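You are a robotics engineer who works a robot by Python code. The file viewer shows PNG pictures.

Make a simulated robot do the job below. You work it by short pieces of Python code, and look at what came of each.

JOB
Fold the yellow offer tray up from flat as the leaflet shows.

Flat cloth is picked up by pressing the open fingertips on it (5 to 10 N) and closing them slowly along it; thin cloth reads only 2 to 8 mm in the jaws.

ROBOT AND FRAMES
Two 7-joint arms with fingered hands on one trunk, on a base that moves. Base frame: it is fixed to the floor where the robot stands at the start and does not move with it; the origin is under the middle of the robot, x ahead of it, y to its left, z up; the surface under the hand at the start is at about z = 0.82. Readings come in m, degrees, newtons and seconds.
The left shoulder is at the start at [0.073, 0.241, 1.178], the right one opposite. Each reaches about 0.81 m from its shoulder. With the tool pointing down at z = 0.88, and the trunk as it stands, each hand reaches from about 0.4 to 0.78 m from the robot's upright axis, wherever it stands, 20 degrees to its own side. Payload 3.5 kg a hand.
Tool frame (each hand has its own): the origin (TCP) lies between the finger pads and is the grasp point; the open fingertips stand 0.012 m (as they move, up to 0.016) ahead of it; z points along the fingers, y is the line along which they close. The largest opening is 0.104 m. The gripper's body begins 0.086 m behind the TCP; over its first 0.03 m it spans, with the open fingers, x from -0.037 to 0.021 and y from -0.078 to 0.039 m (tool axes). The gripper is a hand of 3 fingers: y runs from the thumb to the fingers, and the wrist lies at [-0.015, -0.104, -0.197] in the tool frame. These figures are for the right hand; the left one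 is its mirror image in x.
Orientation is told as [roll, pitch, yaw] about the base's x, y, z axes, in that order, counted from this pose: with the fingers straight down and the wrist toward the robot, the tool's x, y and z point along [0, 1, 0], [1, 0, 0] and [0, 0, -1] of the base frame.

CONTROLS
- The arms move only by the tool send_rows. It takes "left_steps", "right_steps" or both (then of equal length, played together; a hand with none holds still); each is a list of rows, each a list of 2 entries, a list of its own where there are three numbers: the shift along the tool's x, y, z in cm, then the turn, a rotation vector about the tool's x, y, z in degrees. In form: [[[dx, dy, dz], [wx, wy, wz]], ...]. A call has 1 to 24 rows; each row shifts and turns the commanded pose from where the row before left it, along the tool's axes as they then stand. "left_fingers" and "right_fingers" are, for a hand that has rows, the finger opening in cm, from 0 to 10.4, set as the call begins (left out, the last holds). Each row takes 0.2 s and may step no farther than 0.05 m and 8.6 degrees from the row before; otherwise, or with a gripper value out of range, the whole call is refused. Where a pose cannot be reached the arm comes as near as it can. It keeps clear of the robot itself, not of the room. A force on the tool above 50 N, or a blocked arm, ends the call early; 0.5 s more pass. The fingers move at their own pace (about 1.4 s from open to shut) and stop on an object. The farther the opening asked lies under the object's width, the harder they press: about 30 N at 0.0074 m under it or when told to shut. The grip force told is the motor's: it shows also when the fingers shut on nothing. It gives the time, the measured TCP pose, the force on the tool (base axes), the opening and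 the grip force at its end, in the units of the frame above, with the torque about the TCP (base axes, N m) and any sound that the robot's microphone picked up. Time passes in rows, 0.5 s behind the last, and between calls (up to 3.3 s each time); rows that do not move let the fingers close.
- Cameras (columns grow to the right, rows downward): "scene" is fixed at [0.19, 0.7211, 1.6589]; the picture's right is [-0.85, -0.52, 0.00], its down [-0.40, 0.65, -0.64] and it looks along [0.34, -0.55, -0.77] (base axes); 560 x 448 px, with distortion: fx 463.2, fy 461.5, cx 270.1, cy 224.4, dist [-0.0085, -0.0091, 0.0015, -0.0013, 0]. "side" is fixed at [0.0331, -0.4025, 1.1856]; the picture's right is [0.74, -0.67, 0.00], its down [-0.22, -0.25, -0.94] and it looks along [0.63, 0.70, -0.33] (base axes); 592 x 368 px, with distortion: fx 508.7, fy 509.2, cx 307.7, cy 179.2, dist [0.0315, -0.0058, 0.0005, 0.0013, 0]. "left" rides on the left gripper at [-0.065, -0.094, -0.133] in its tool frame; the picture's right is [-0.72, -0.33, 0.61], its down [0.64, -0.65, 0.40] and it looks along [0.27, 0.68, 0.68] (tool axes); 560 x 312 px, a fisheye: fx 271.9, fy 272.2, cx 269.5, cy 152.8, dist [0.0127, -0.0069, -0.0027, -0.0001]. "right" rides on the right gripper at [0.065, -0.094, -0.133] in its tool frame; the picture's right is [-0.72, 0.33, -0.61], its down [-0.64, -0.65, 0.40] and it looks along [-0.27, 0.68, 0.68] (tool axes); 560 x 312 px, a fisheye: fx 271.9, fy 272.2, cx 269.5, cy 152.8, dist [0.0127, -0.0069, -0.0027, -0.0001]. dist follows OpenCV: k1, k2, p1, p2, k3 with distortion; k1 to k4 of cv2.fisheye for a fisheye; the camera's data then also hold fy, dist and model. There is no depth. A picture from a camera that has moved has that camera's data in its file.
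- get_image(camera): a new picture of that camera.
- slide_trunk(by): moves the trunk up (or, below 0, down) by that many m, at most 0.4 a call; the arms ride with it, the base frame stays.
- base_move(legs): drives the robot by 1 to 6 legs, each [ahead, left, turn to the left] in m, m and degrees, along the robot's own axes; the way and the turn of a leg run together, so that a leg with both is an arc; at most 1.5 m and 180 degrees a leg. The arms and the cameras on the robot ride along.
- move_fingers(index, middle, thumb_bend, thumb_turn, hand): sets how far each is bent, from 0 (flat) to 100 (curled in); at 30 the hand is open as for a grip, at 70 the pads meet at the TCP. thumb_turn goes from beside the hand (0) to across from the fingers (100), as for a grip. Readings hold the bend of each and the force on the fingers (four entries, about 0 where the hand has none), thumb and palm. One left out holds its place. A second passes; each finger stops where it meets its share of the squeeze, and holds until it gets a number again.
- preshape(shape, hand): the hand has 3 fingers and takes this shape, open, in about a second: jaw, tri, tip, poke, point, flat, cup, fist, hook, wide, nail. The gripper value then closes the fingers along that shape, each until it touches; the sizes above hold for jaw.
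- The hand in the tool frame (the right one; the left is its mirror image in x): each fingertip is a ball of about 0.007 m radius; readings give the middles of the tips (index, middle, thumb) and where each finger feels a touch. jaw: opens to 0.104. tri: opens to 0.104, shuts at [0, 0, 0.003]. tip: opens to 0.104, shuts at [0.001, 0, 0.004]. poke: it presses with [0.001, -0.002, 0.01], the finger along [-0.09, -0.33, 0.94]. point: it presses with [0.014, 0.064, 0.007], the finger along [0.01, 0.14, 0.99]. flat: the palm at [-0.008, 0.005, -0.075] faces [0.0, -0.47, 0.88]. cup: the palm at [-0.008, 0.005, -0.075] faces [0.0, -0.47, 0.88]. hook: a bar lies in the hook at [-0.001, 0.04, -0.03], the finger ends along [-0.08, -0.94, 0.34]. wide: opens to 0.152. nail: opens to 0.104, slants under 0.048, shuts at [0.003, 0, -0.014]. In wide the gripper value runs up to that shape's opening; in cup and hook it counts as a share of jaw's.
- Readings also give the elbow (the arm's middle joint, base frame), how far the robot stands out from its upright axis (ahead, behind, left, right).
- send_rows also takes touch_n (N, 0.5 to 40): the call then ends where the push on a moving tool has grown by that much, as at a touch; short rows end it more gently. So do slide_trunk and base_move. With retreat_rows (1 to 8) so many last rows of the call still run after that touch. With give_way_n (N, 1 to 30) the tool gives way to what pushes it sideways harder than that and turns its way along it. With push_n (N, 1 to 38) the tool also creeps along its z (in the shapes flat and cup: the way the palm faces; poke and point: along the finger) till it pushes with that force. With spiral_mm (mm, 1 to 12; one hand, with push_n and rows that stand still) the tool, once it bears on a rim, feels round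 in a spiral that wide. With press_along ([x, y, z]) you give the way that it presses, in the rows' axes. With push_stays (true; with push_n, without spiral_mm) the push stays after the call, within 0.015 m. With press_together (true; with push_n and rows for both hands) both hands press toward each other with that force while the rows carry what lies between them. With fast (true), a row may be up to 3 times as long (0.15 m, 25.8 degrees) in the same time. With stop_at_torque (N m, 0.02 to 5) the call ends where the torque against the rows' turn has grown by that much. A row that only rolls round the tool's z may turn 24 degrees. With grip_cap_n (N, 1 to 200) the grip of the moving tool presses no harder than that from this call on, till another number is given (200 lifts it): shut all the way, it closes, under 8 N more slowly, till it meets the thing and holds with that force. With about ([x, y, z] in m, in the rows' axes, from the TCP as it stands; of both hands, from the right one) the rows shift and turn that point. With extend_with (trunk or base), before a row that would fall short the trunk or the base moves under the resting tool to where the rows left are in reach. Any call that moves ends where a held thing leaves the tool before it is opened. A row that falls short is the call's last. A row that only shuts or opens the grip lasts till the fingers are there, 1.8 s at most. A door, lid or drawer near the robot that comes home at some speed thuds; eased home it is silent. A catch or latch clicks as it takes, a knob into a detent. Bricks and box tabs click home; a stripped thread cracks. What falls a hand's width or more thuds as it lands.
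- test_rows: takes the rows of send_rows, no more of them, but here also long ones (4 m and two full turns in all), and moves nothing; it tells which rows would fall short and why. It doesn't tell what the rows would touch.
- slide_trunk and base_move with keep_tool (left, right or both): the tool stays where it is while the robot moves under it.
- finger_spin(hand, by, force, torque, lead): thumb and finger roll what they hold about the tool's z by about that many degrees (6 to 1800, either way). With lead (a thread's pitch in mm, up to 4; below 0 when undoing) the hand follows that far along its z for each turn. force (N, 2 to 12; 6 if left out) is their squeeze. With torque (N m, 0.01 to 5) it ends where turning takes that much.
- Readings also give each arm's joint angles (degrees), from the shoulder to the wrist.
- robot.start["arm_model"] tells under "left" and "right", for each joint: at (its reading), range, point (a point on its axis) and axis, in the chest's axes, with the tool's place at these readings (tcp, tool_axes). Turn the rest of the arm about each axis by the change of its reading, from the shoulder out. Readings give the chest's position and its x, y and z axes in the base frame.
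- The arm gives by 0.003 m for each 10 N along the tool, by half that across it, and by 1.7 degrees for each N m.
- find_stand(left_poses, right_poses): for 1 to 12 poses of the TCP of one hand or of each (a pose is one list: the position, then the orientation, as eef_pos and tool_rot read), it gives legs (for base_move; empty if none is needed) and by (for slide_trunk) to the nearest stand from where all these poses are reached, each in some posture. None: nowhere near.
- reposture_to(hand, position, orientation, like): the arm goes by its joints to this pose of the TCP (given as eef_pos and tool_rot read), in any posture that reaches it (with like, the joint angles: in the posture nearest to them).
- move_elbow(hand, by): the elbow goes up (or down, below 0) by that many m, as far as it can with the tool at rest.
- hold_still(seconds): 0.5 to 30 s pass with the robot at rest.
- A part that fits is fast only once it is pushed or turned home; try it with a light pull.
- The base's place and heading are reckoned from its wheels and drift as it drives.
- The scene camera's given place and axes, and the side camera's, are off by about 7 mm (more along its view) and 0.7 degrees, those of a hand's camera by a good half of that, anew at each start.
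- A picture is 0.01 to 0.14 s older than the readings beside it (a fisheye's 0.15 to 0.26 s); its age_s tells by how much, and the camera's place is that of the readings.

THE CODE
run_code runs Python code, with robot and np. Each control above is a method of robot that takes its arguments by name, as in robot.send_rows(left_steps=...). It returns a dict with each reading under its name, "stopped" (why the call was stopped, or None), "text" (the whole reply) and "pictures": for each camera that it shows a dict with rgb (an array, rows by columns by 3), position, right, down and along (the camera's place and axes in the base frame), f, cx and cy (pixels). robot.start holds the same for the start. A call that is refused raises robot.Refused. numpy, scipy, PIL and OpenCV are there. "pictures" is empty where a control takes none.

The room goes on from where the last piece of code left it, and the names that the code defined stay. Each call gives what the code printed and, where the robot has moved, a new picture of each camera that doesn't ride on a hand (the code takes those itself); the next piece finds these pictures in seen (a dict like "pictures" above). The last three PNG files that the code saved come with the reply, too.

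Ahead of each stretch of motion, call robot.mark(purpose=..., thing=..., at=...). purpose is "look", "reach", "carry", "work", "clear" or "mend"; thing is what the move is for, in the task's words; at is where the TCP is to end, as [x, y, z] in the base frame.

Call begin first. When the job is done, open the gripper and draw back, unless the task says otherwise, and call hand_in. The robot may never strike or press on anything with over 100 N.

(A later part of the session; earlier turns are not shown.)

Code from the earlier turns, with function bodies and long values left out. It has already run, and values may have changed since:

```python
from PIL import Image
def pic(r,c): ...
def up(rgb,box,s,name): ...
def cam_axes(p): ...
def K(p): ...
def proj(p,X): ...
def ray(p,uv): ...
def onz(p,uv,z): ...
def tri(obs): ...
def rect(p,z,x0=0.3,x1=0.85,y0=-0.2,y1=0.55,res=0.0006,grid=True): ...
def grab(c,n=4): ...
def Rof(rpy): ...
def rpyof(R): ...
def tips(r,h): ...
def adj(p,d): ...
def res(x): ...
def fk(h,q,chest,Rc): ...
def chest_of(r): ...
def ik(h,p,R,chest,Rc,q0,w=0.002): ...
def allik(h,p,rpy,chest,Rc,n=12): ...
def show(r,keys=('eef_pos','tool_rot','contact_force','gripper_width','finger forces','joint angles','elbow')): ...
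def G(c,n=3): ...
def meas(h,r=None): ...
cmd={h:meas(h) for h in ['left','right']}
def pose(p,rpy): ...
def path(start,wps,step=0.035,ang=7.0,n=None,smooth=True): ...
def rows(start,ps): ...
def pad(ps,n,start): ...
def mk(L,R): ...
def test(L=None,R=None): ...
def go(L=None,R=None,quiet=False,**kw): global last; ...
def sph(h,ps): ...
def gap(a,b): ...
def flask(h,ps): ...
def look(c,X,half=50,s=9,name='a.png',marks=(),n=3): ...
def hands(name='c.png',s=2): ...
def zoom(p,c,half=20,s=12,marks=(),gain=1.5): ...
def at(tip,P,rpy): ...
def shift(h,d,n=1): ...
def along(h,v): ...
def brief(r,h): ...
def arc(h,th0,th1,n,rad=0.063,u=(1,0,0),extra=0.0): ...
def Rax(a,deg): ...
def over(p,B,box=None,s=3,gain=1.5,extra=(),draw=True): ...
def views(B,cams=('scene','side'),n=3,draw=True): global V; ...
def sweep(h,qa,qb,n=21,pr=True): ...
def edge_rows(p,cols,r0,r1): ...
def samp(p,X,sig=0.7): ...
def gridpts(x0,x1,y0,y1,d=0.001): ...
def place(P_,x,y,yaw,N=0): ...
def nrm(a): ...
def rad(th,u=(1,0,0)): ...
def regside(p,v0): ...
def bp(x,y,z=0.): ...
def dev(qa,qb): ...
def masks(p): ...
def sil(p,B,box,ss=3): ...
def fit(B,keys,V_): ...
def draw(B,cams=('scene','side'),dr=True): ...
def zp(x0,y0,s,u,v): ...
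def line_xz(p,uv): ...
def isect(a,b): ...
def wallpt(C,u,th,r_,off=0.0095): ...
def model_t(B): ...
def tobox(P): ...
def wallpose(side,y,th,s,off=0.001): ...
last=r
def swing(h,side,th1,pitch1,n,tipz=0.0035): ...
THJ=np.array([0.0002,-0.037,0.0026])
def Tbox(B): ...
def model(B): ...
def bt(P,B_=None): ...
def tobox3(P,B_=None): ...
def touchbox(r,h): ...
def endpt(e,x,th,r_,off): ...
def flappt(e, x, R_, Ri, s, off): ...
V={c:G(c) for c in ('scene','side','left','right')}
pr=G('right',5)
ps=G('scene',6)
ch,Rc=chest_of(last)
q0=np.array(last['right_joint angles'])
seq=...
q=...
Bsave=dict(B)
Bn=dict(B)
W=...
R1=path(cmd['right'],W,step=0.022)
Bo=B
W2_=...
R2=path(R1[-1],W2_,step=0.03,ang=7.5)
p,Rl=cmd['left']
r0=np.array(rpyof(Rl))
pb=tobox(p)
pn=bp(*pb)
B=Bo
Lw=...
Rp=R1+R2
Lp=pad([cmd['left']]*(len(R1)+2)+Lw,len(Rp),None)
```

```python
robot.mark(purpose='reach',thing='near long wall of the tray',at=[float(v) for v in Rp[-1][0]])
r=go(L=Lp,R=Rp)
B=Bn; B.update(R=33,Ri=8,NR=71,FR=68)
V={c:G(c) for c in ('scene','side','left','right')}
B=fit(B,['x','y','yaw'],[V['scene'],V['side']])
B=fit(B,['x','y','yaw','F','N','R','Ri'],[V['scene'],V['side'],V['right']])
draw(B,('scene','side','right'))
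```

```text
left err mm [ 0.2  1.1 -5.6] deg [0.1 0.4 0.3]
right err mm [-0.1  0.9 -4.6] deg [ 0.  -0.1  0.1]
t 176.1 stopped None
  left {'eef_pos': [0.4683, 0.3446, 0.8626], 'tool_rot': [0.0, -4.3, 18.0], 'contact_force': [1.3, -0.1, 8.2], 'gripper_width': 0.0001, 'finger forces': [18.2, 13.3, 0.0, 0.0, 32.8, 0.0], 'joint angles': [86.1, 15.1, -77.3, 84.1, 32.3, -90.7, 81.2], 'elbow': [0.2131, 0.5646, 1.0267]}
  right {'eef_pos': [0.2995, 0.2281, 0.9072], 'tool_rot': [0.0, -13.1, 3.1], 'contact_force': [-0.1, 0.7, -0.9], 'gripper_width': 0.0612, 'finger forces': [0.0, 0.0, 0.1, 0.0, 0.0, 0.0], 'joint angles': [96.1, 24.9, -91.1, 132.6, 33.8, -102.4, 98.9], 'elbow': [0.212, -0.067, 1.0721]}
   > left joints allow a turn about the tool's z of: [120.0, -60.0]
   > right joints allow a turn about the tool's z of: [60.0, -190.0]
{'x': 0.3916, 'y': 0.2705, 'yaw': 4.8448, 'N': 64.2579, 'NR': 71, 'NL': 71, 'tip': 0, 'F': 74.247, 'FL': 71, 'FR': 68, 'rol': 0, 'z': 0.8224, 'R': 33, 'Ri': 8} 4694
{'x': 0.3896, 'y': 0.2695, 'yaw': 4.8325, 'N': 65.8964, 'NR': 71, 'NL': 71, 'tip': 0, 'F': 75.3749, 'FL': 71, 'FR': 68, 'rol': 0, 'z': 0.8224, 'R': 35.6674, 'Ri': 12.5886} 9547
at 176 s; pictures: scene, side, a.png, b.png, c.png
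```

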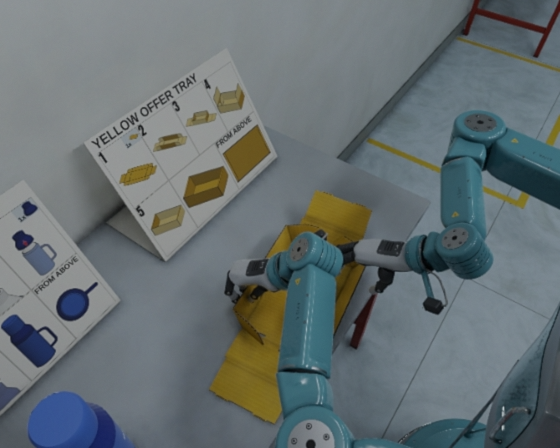

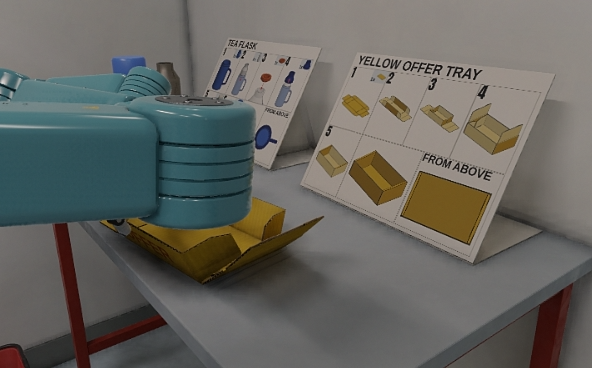

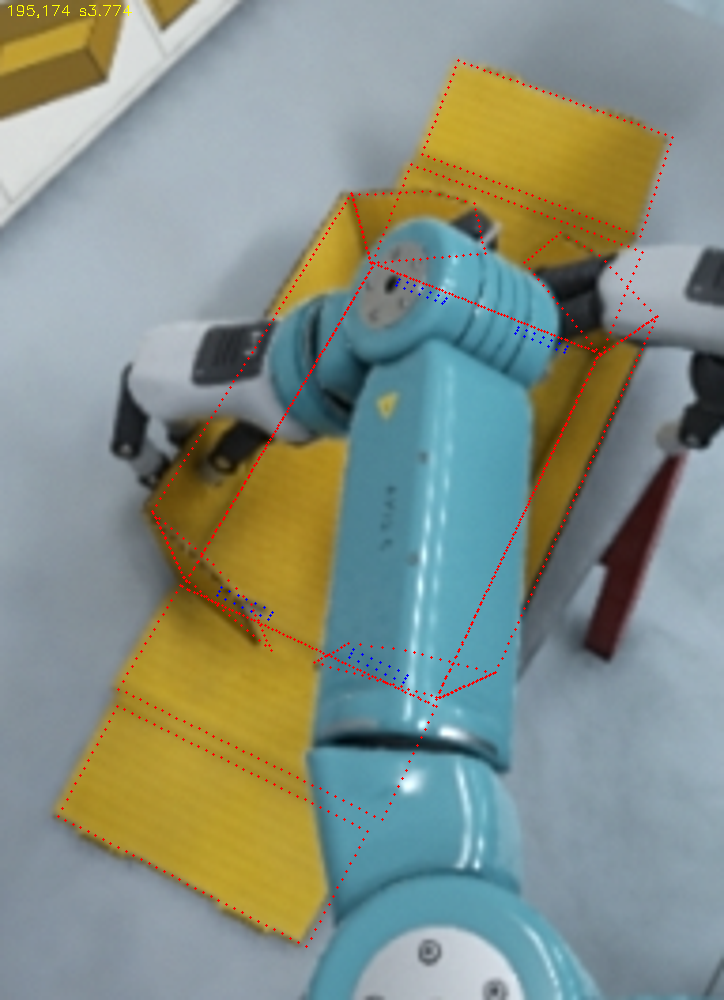

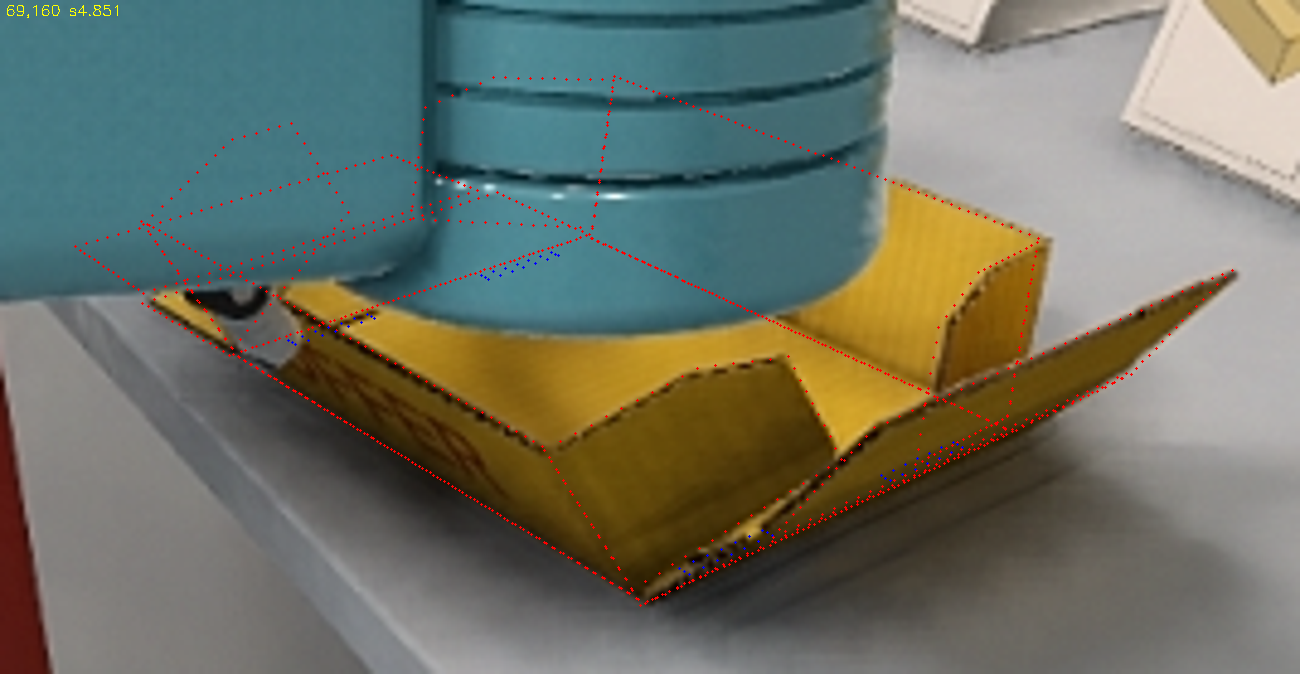

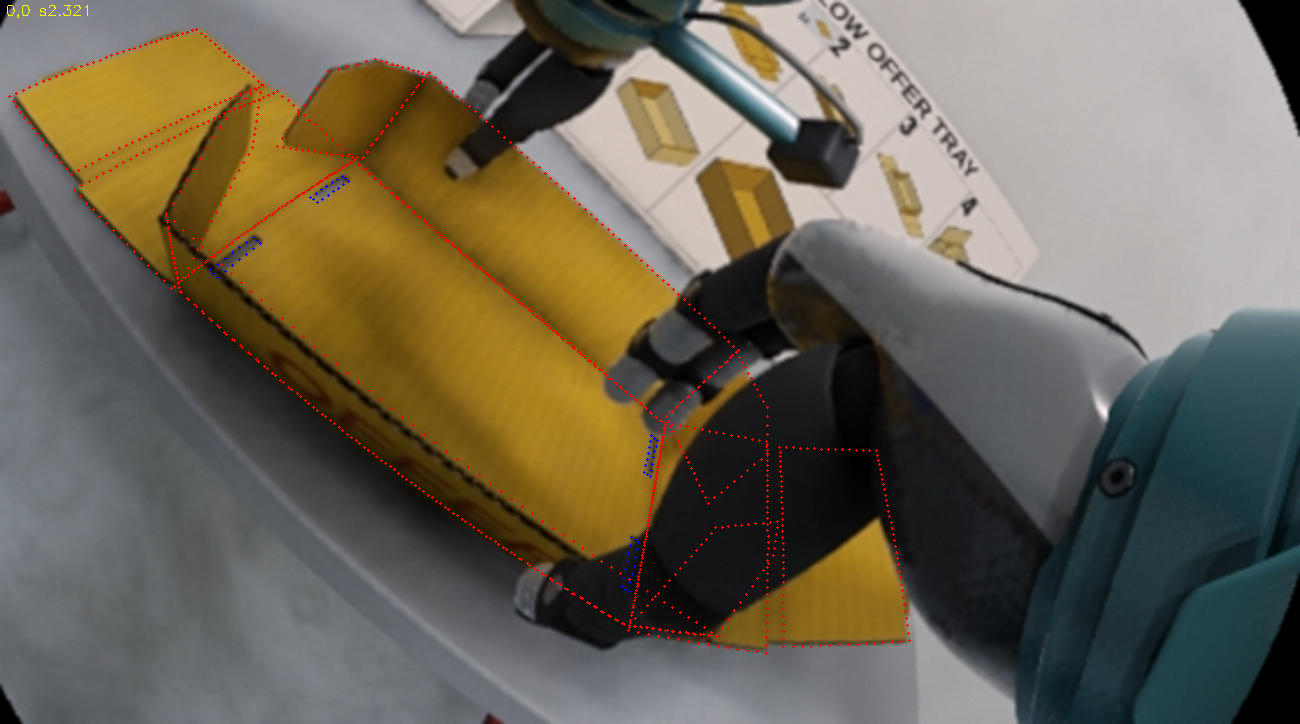

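```python
B.update(x=0.3918,y=0.2705,yaw=4.84,N=64.5)
cmd['left']=meas('left'); cmd['right']=meas('right')
P=wallpose(-1,-0.04,77,0.045)
Rp=path(cmd['right'],[P],n=4)
test(R=Rp)
robot.mark(purpose='reach',thing='near long wall of the tray',at=[float(v) for v in P[0]])
r=go(R=Rp,right_fingers=4.0,quiet=True)
r=go(R=[cmd['right']],right_fingers=0.0)
print(np.round(tobox(tips(r,'right')),4),r['right_fingertips'],r['right_grasp_force'],r.get('right_touch'))
B.update(N=77)
views(B,('scene','side','right'))
```

```text
every row is in reach
right fingertips at the last pose, as now bent (base frame): [[0.35, 0.233, 0.873], [0.351, 0.216, 0.873], [0.278, 0.221, 0.858]]
right err mm [1.  0.9 1.2] deg [ 0.3 -0.1  0. ]
t 180.1 stopped None
  left {'eef_pos': [0.4683, 0.3448, 0.8626], 'tool_rot': [0.0, -4.3, 18.0], 'contact_force': [1.2, -1.9, 8.9], 'gripper_width': 0.0001, 'finger forces': [18.2, 12.9, 0.0, 0.1, 33.1, 0.0], 'joint angles': [86.0, 15.0, -77.4, 83.9, 32.3, -90.5, 81.3], 'elbow': [0.2115, 0.5627, 1.0256]}
  right {'eef_pos': [0.3144, 0.2246, 0.8672], 'tool_rot': [0.3, -13.1, 4.8], 'contact_force': [0.1, 1.6, 0.7], 'gripper_width': 0.0, 'finger forces': [18.1, 9.2, 0.0, 0.0, 26.6, 0.1], 'joint angles': [92.7, 27.2, -96.3, 128.8, 26.9, -94.2, 97.6], 'elbow': [0.2059, -0.082, 1.0573]}
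   > right joints allow a turn about the tool's z of: [60.0, -70.0]
[[-0.0799 -0.0339  0.8645]
 [-0.0789 -0.0524  0.8643]
 [-0.0915 -0.0391  0.8628]] [[0.0053, 0.0005, 0.0029], [-0.0132, 0.0014, 0.0032], [0.0001, -0.0112, 0.0019]] 30.3 [[0.005, -0.0034, 0.0035], [-0.013, -0.0026, 0.0028], [0.0001, -0.0054, 0.0024]]
at 180 s; pictures: scene, side, a.png, b.png, c.png
```

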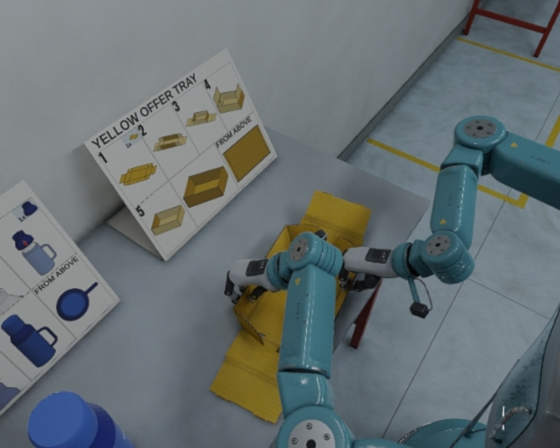

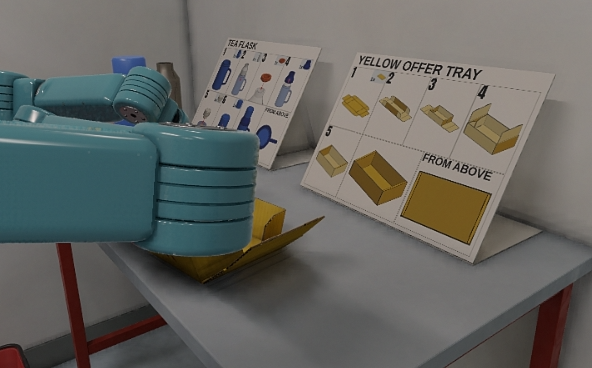

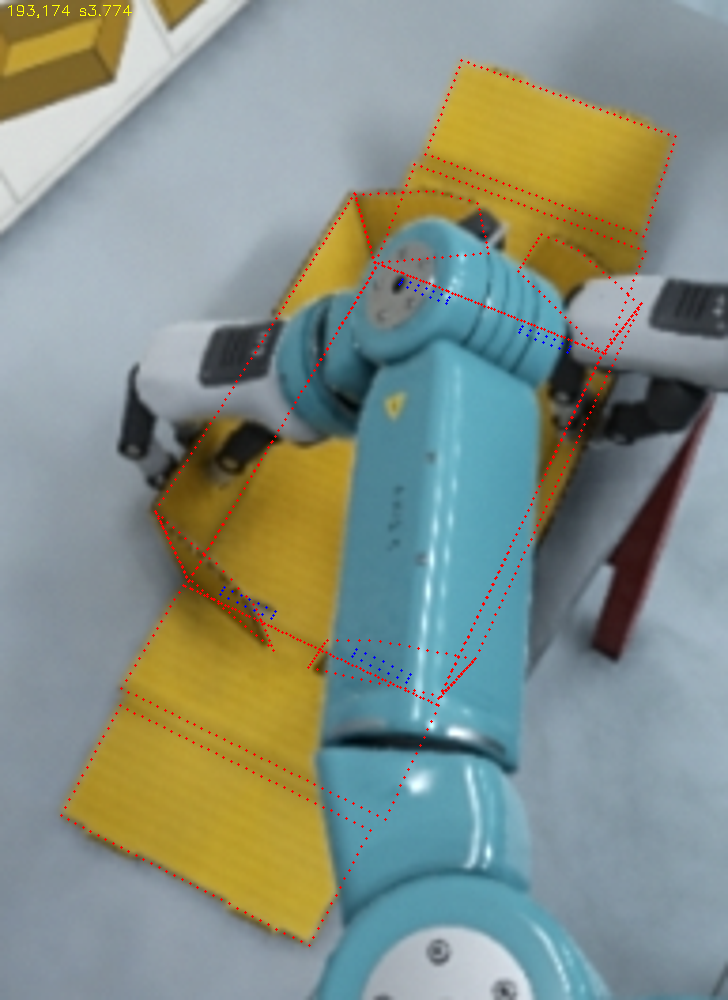

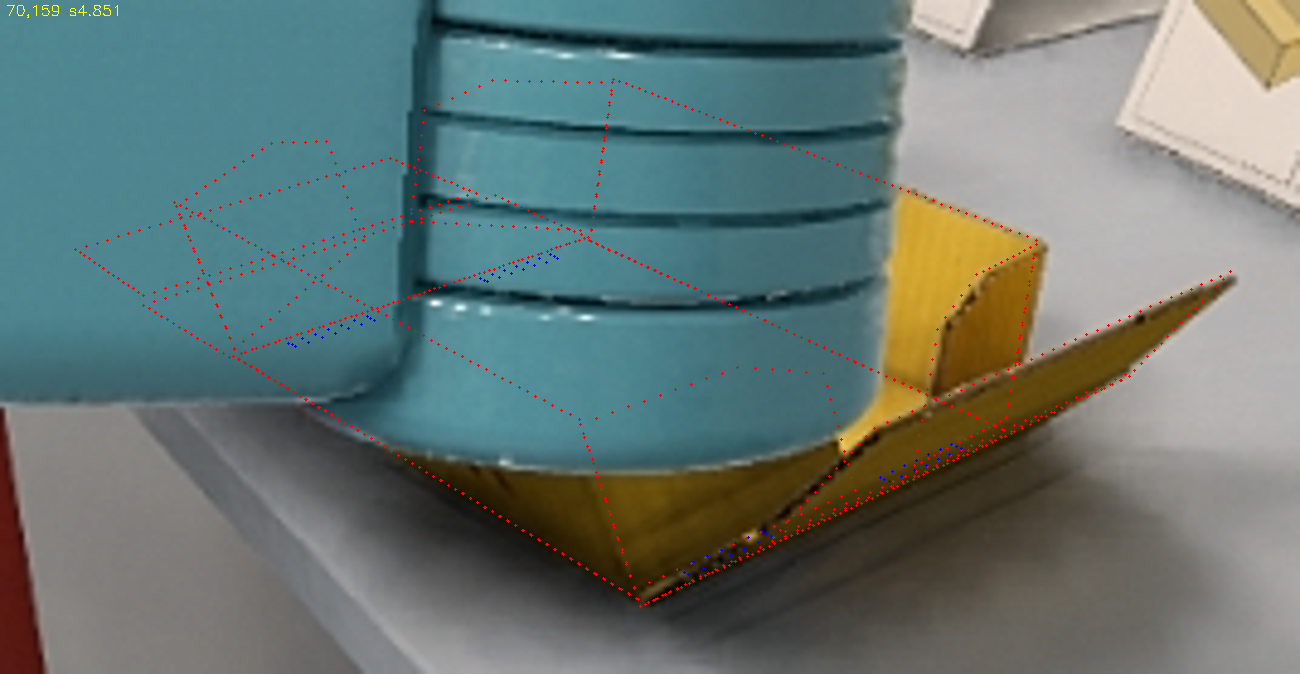

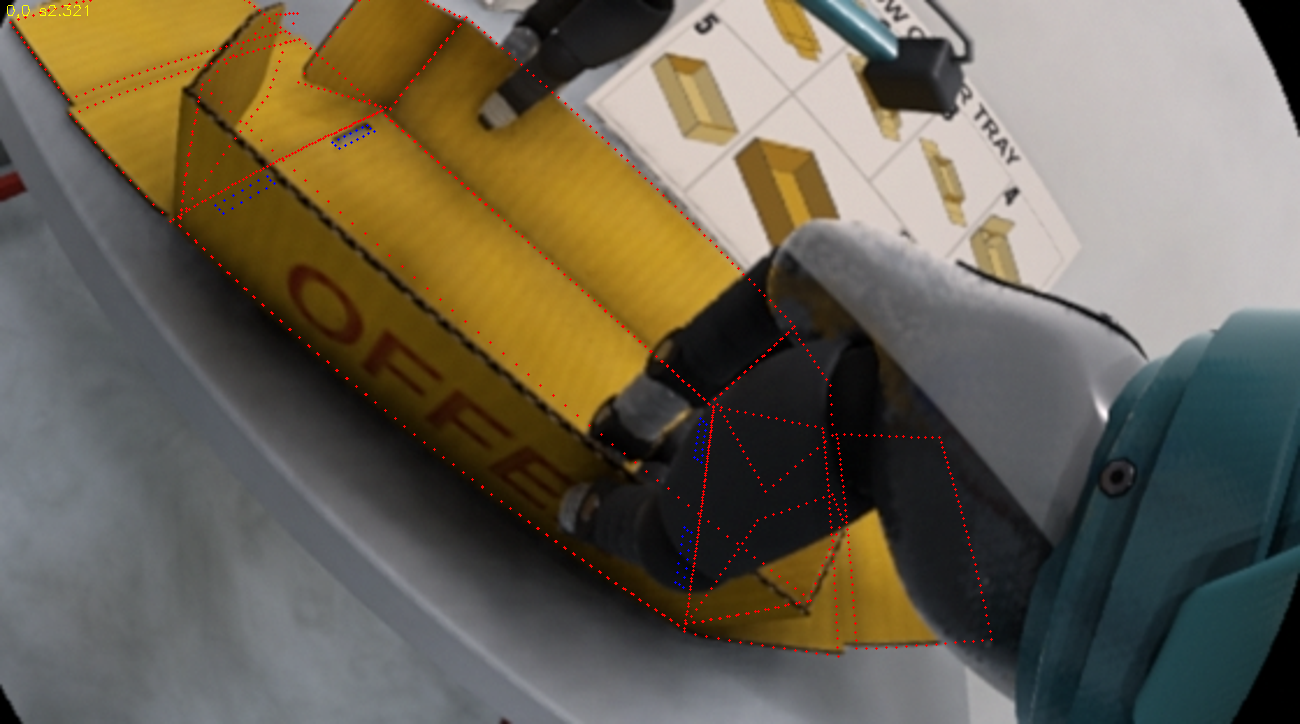

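```python
B.update(N=72)
cmd['left']=meas('left'); cmd['right']=meas('right')
TL=np.array([-0.0003,-0.037,0.0026]); IL=np.array([-0.0052,0.0365,0.0043]); ML=np.array([0.0114,0.0367,0.0041])
p,Rl=cmd['left']
L0=shift('left',[0,0,0.007],3)
W=[(p+[0.006,0,0.045],Rl),pose(bp(0.066,0.115,0.935),(0,-9,2)),pose(bp(0.025,0.195,0.94),(0,-19,-36)),at(TL,bp(-0.022,0.283,0.885),(0,-28,-70))]
Lp=L0+path(L0[-1],W,step=0.03,ang=7.5)
n=len(Lp); p,Rr=cmd['right']
Rp=pad([cmd['right']]*(n-7)+path(cmd['right'],[(p+[0.002,0,0.042],Rr)],n=6),n,None)
print(n,min(gap(a,b)[0] for a,b in zip(Lp,Rp)),min(flask('left',a) for a in Lp))
print(np.round([np.r_[tobox(a[0]+a[1]@TL),tobox(a[0]+a[1]@IL)] for a in Lp[3:]],3))
test(L=Lp,R=Rp)
```

```text
19 0.034 0.09397907987816634
[[ 0.052  0.058  0.892  0.125  0.07   0.896]
 [ 0.051  0.063  0.909  0.124  0.071  0.914]
 [ 0.042  0.086  0.92   0.115  0.087  0.928]
 [ 0.031  0.113  0.926  0.104  0.106  0.936]
 [ 0.024  0.132  0.927  0.096  0.117  0.939]
 [ 0.018  0.149  0.927  0.087  0.127  0.941]
 [ 0.013  0.166  0.927  0.079  0.137  0.943]
 [ 0.009  0.182  0.927  0.071  0.146  0.945]
 [ 0.005  0.197  0.927  0.062  0.155  0.946]
 [ 0.001  0.211  0.926  0.053  0.164  0.947]
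 [-0.003  0.225  0.924  0.043  0.173  0.948]
 [-0.007  0.238  0.92   0.033  0.182  0.946]
 [-0.011  0.251  0.914  0.023  0.191  0.941]
 [-0.015  0.262  0.905  0.012  0.2    0.934]
 [-0.018  0.273  0.895  0.001  0.209  0.927]
 [-0.022  0.283  0.885 -0.01   0.218  0.918]]
every row is in reach
left fingertips at the last pose, as now bent (base frame): [[0.352, 0.515, 0.899], [0.373, 0.519, 0.9], [0.359, 0.527, 0.896]]
right fingertips at the last pose, as now bent (base frame): [[0.316, 0.23, 0.908], [0.319, 0.212, 0.908], [0.306, 0.224, 0.906]]
at 180 s; pictures: scene, side
```

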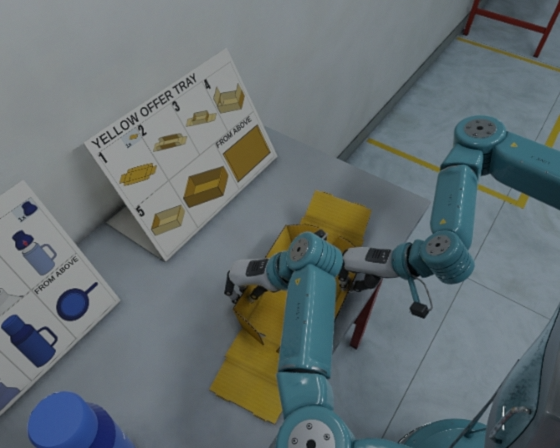

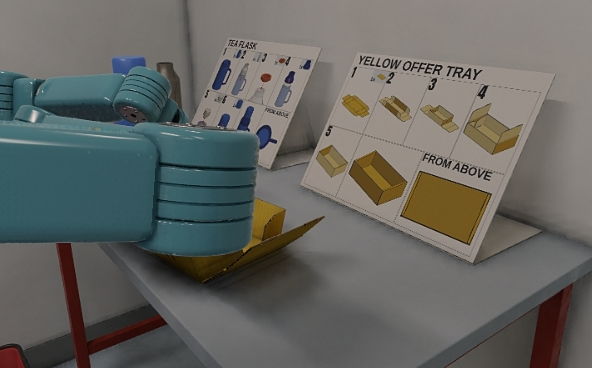

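```python
robot.mark(purpose='reach',thing='left end wall of the tray',at=[float(v) for v in Lp[-1][0]])
r=go(L=Lp,R=Rp,left_fingers=6.0)
V={c:G(c) for c in ('scene','side','left','right')}
B.update(tip=-16,z=0.8224+0.040,N=58,F=71,rol=0.)
B=fit(B,['x','y','yaw','tip','z','rol'],[V['scene'],V['left'],V['right']])
B=fit(B,['x','y','yaw','tip','z','rol','F','N'],[V['scene'],V['left'],V['right']])
draw(B,('scene','left','right'))
print(np.round([bt((x,0.249,0)) for x in (-0.066,-0.02,0,0.066)],4),r['left_fingertips'])
```

```text
left err mm [-0.9  0.6 -5.6] deg [ 0.   0.3 -0. ]
right err mm [-2.   1.6  1.5] deg [-0.1  0.2 -0.1]
t 185.0 stopped None
  left {'eef_pos': [0.3561, 0.5218, 0.8991], 'tool_rot': [-0.3, -27.9, -69.9], 'contact_force': [0.1, 0.6, 0.1], 'gripper_width': 0.0598, 'finger forces': [0.0, 0.1, 0.0, 0.1, 0.0, 0.0], 'joint angles': [65.6, 67.7, -58.1, 94.4, 135.3, -51.4, -70.2], 'elbow': [0.0394, 0.7838, 1.0405]}
  right {'eef_pos': [0.3144, 0.2262, 0.9107], 'tool_rot': [0.2, -12.9, 4.7], 'contact_force': [0.1, 0.4, 0.0], 'gripper_width': 0.0, 'finger forces': [18.2, 8.4, 0.1, 0.0, 26.6, 0.1], 'joint angles': [96.3, 27.1, -90.7, 130.1, 34.0, -97.1, 95.2], 'elbow': [0.2121, -0.0799, 1.0788]}
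   > left joints allow a turn about the tool's z of: [130.0, -30.0]
   > right joints allow a turn about the tool's z of: [80.0, -250.0]
{'x': 0.3878, 'y': 0.2732, 'yaw': 5.253, 'N': 58, 'NR': 71, 'NL': 71, 'tip': -15.5634, 'F': 71, 'FL': 71, 'FR': 68, 'rol': 0.4469, 'z': 0.8594, 'R': 35.6674, 'Ri': 12.5886} 9579
{'x': 0.3873, 'y': 0.2734, 'yaw': 5.0493, 'N': 64.1, 'NR': 71, 'NL': 71, 'tip': -15.5305, 'F': 73.0343, 'FL': 71, 'FR': 68, 'rol': 0.2601, 'z': 0.8598, 'R': 35.6674, 'Ri': 12.5886} 9120
[[0.2995 0.5156 0.8596]
 [0.3436 0.5196 0.8473]
 [0.3628 0.5213 0.8419]
 [0.4261 0.527  0.8242]] [[-0.0053, 0.0372, 0.0056], [0.0109, 0.0369, 0.0035], [0.0018, -0.0377, 0.003]]
at 185 s; pictures: scene, side, a.png, b.png, c.png
```

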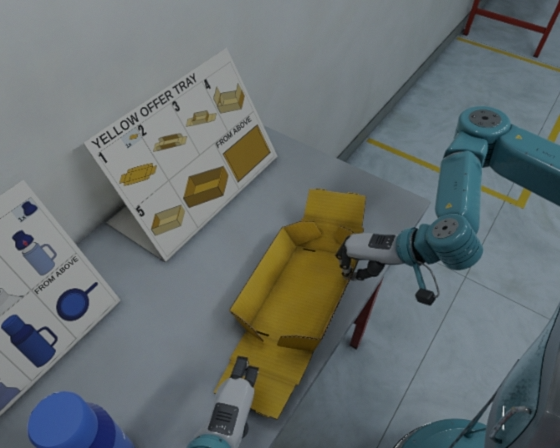

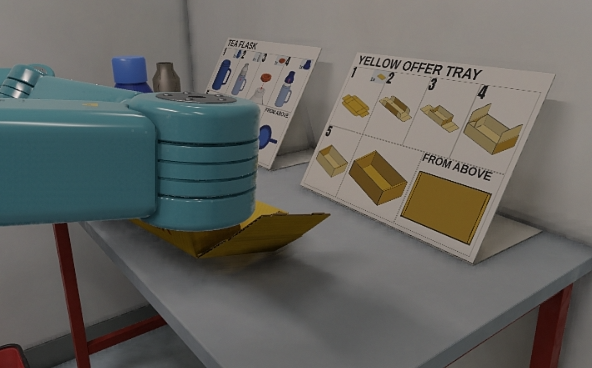

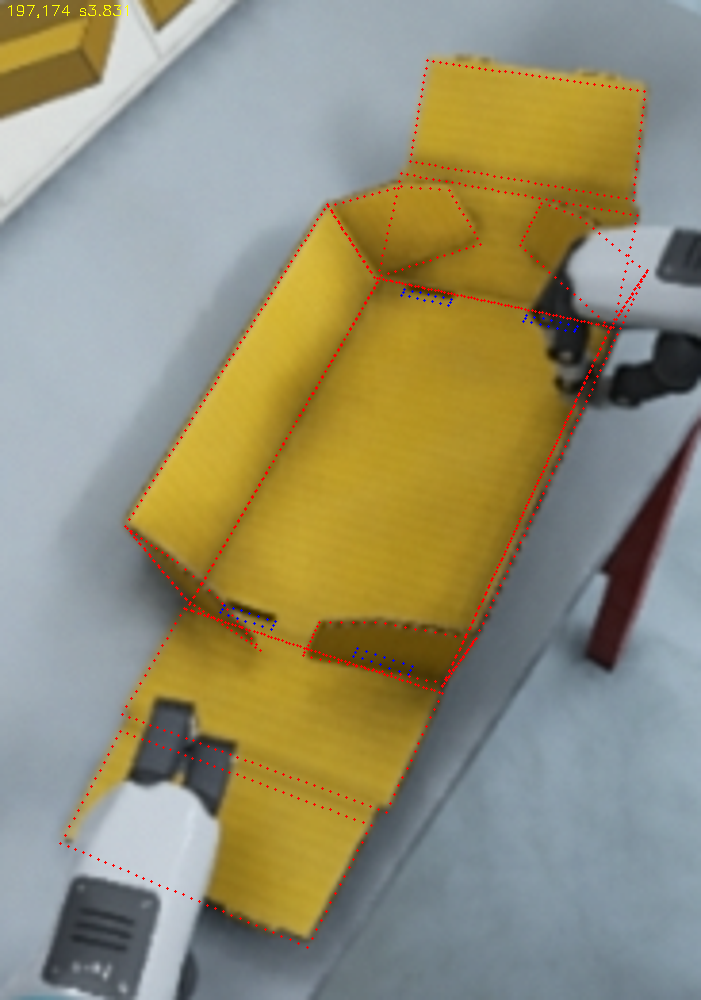

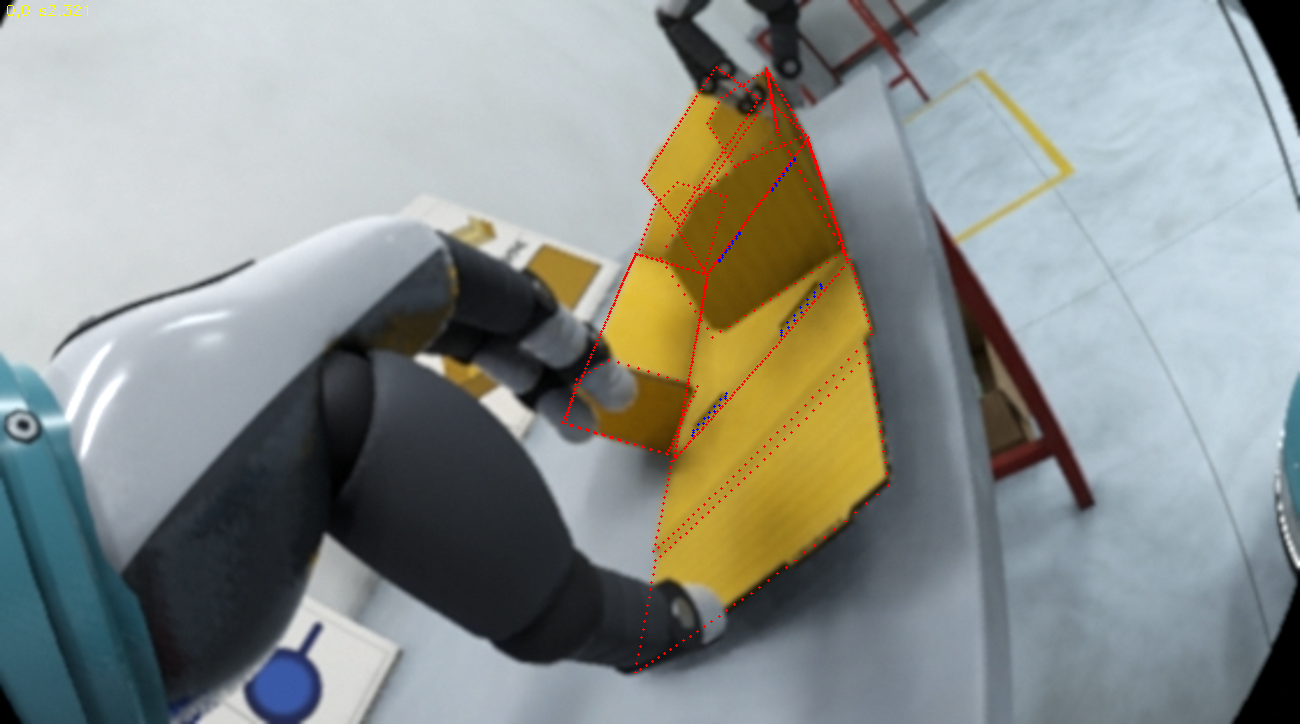

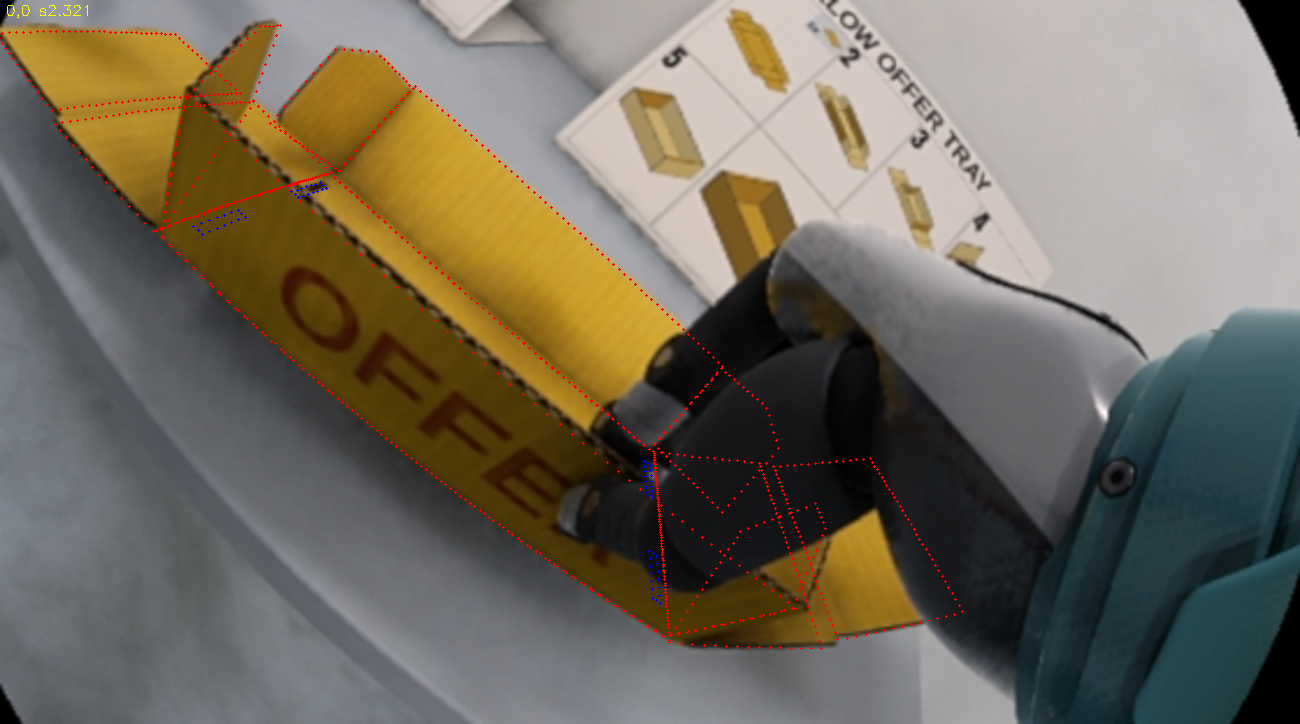

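```python
cmd['left']=meas('left'); cmd['right']=meas('right')
TL=np.array([0.001,-0.0375,0.0028])
E=bt((-0.022,0.249,0)); ex=Rax([0,0,1],B['yaw'])@[1,0,0]; ey=Rax([0,0,1],B['yaw'])@[0,1,0]; E0=np.array([E[0],E[1],0]); print(E)
rs=(0,-35,-75)
W=[at(TL,E0+0.026*ey+[0,0,0.847],(0,-33,-74)),at(TL,E0+0.015*ey+[0,0,0.8335],rs),at(TL,E0-0.008*ey+[0,0,0.832],rs)]
Lp=path(cmd['left'],W,step=0.014)
print(len(Lp),min(flask('left',a) for a in Lp)); test(L=Lp)
robot.mark(purpose='reach',thing='left end wall of the tray',at=[float(v) for v in Lp[-1][0]])
r=go(L=Lp)
V={c:G(c) for c in ('scene','side','left','right')}
B=fit(B,['x','y','yaw','tip','z','rol'],[V['scene'],V['left'],V['right']])
print(np.round(tips(r,'left'),4),np.round(tobox3(tips(r,'left')),4),r.get('left_touch'),touchbox(r,'left'))
draw(B,('scene','left','right'))
```

```text
[0.34168301 0.51939674 0.84781068]
6 0.09163441436559155
every row is in reach
left fingertips at the last pose, as now bent (base frame): [[0.352, 0.451, 0.875], [0.369, 0.455, 0.875], [0.343, 0.512, 0.833]]
left err mm [ 2.6 -0.7  1.4] deg [-0.   0.1  0.2]
t 186.7 stopped None
  left {'eef_pos': [0.3516, 0.4823, 0.8572], 'tool_rot': [-0.1, -35.0, -74.7], 'contact_force': [0.3, 0.9, 0.2], 'gripper_width': 0.0599, 'finger forces': [0.0, 0.1, 0.0, 0.0, 0.6, 0.0], 'joint angles': [58.3, 61.5, -57.6, 90.5, 143.1, -50.6, -84.7], 'elbow': [0.0509, 0.7665, 1.0028]}
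  right {'eef_pos': [0.3145, 0.226, 0.9107], 'tool_rot': [0.2, -12.9, 4.7], 'contact_force': [-0.2, -0.7, -0.2], 'gripper_width': 0.0, 'finger forces': [19.5, 8.1, 0.1, 0.0, 27.5, 0.0], 'joint angles': [96.4, 27.1, -90.6, 130.2, 34.1, -97.2, 95.2], 'elbow': [0.2091, -0.0786, 1.0778]}
   > left joints allow a turn about the tool's z of: [130.0, -40.0]
{'x': 0.3864, 'y': 0.2739, 'yaw': 5.4938, 'N': 64.1, 'NR': 71, 'NL': 71, 'tip': -16.0779, 'F': 73.0343, 'FL': 71, 'FR': 68, 'rol': 0.3612, 'z': 0.8599, 'R': 35.6674, 'Ri': 12.5886} 9209
[[0.3554 0.4484 0.874 ]
 [0.3706 0.4541 0.8755]
 [0.345  0.5121 0.8321]] [[-0.02    0.1768  0.0282]
 [-0.0053  0.181   0.034 ]
 [-0.0123  0.2409 -0.0136]] [None, None, [0.0018, -0.0346, -0.0131]] [None, None, [-0.0173, 0.2463, 0.0016]]
at 187 s; pictures: scene, side, a.png, b.png, c.png
```

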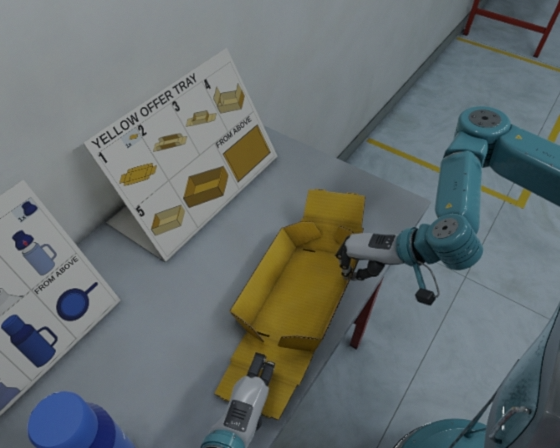

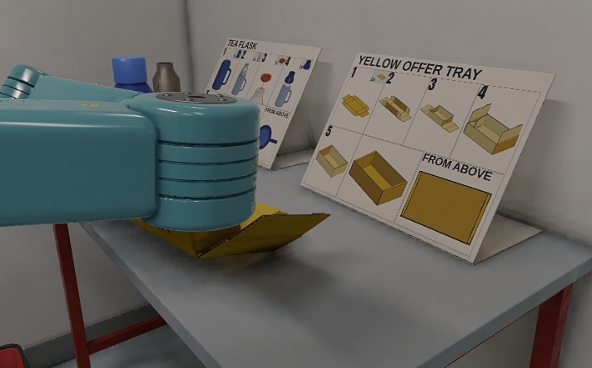

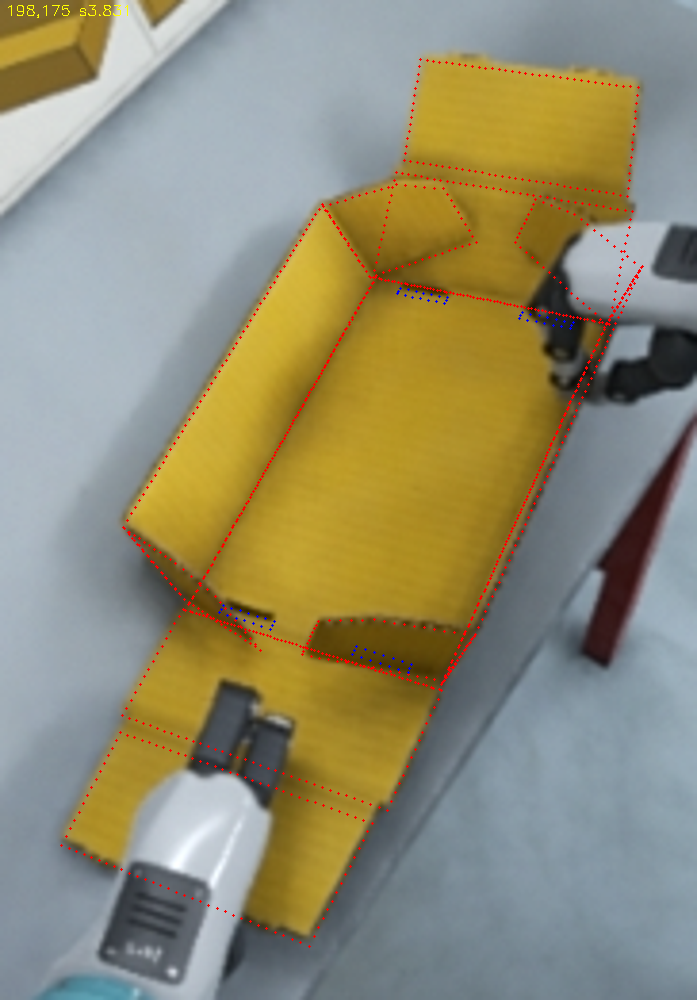

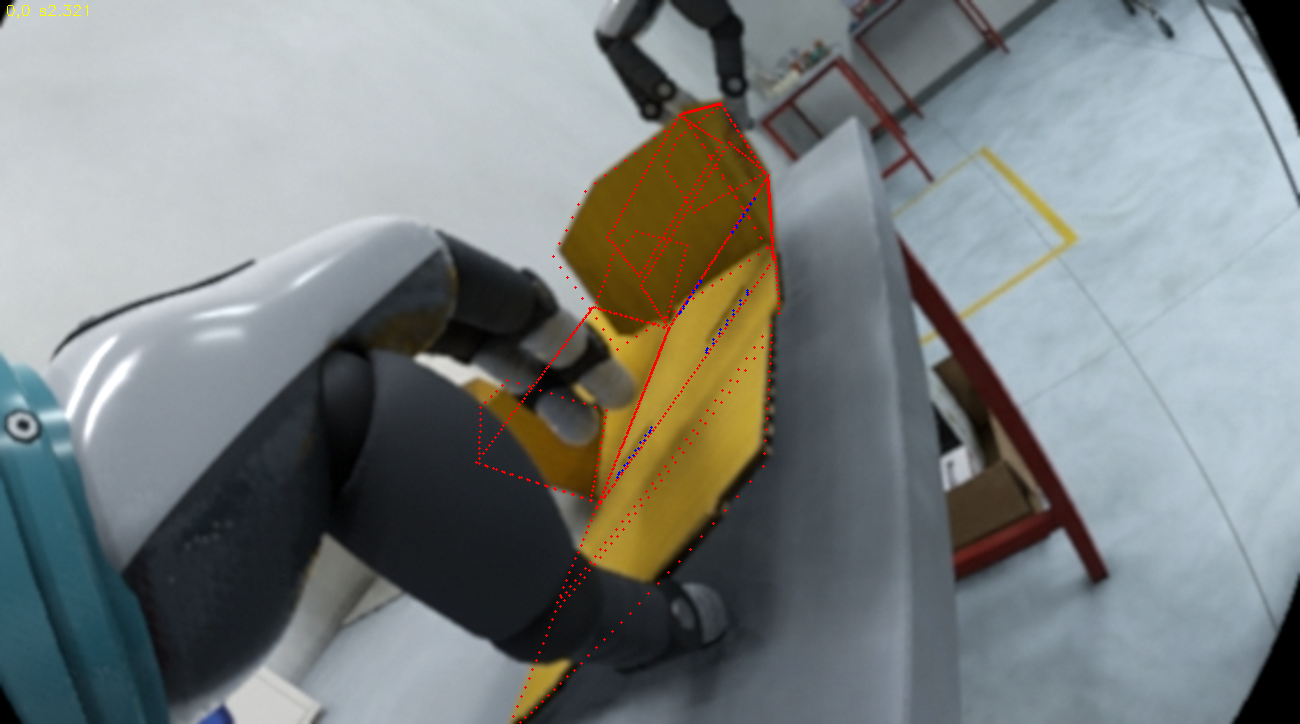

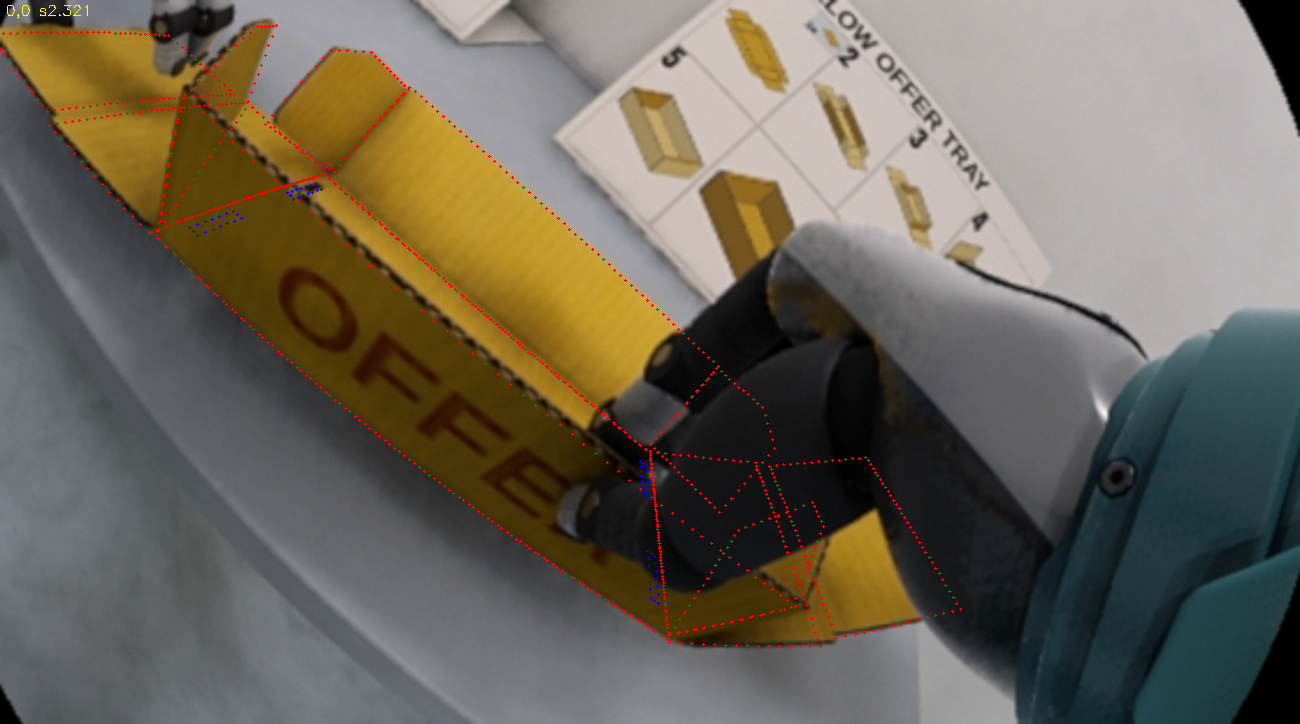

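```python
cmd['left']=meas('left'); cmd['right']=meas('right')
p,Rr=cmd['right']
Rp=path(cmd['right'],[(np.array([p[0],p[1],0.8672+0.001-0.0115]),Rr)],n=9)
T=cmd['left'][0]+cmd['left'][1]@TL
Lp=path(cmd['left'],[at(TL,T-0.003*ey+[0,0,0.001],(0,-35,-74.7))],n=9)
robot.mark(purpose='work',thing='left end wall of the tray',at=[float(v) for v in Lp[-1][0]])
r=go(L=Lp,R=Rp)
V={c:G(c) for c in ('scene','side','left','right')}
B.update(tip=0,rol=0,z=0.8224,L=10,Li=4,N=78,F=71)
B=fit(B,['x','y','yaw'],[V['scene'],V['side']])
B=fit(B,['x','y','yaw','F','N','L','R'],[V['scene'],V['right'],V['side']])
print(np.round(tobox3(tips(r,'left')),4),r.get('left_touch'),touchbox(r,'left'),np.round(tobox3(tips(r,'right')),4))
draw(B,('scene','left','right'))
```

```text
left err mm [-2.7 -0.1  0.6] deg [-0.   0.2 -0.4]
right err mm [ 0.9 -0.7 10. ] deg [ 0.3 -0.6  0.1]
t 189.8 stopped None
  left {'eef_pos': [0.3492, 0.4792, 0.8588], 'tool_rot': [-0.2, -35.0, -75.0], 'contact_force': [-0.6, 0.1, -1.0], 'gripper_width': 0.0593, 'finger forces': [0.0, 0.1, 0.0, 0.0, 0.7, 0.0], 'joint angles': [58.2, 61.5, -57.5, 91.0, 142.9, -50.4, -84.3], 'elbow': [0.0505, 0.766, 1.0032]}
  right {'eef_pos': [0.3154, 0.2253, 0.8667], 'tool_rot': [0.5, -13.5, 4.7], 'contact_force': [-4.1, -1.7, 20.3], 'gripper_width': 0.0, 'finger forces': [20.2, 11.1, 0.0, 0.0, 31.3, 0.0], 'joint angles': [91.8, 27.2, -96.0, 128.7, 25.8, -94.2, 97.3], 'elbow': [0.2021, -0.08, 1.0515]}
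   > left joints allow a turn about the tool's z of: [130.0, -40.0]
   > right joints allow a turn about the tool's z of: [70.0, -70.0]
{'x': 0.3871, 'y': 0.2715, 'yaw': 6.7928, 'N': 78, 'NR': 71, 'NL': 71, 'tip': 0, 'F': 71, 'FL': 71, 'FR': 68, 'rol': 0, 'z': 0.8224, 'R': 35.6674, 'Ri': 12.5886, 'L': 10, 'Li': 4} 4910
{'x': 0.3837, 'y': 0.2735, 'yaw': 7.3156, 'N': 81.1641, 'NR': 71, 'NL': 71, 'tip': 0, 'F': 66.1949, 'FL': 71, 'FR': 68, 'rol': 0, 'z': 0.8224, 'R': 34.8848, 'Ri': 12.5886, 'L': 12.4307, 'Li': 4} 10060
[[-0.0088  0.1743  0.0532]
 [ 0.0071  0.1779  0.0547]
 [-0.012   0.2368  0.0123]] [None, None, [-0.0009, -0.0345, -0.0139]] [None, None, [-0.0137, 0.2442, 0.028]] [[-0.0728 -0.0326  0.0409]
 [-0.0728 -0.0495  0.0428]
 [-0.0843 -0.0385  0.0398]]
at 190 s; pictures: scene, side, a.png, b.png, c.png
```

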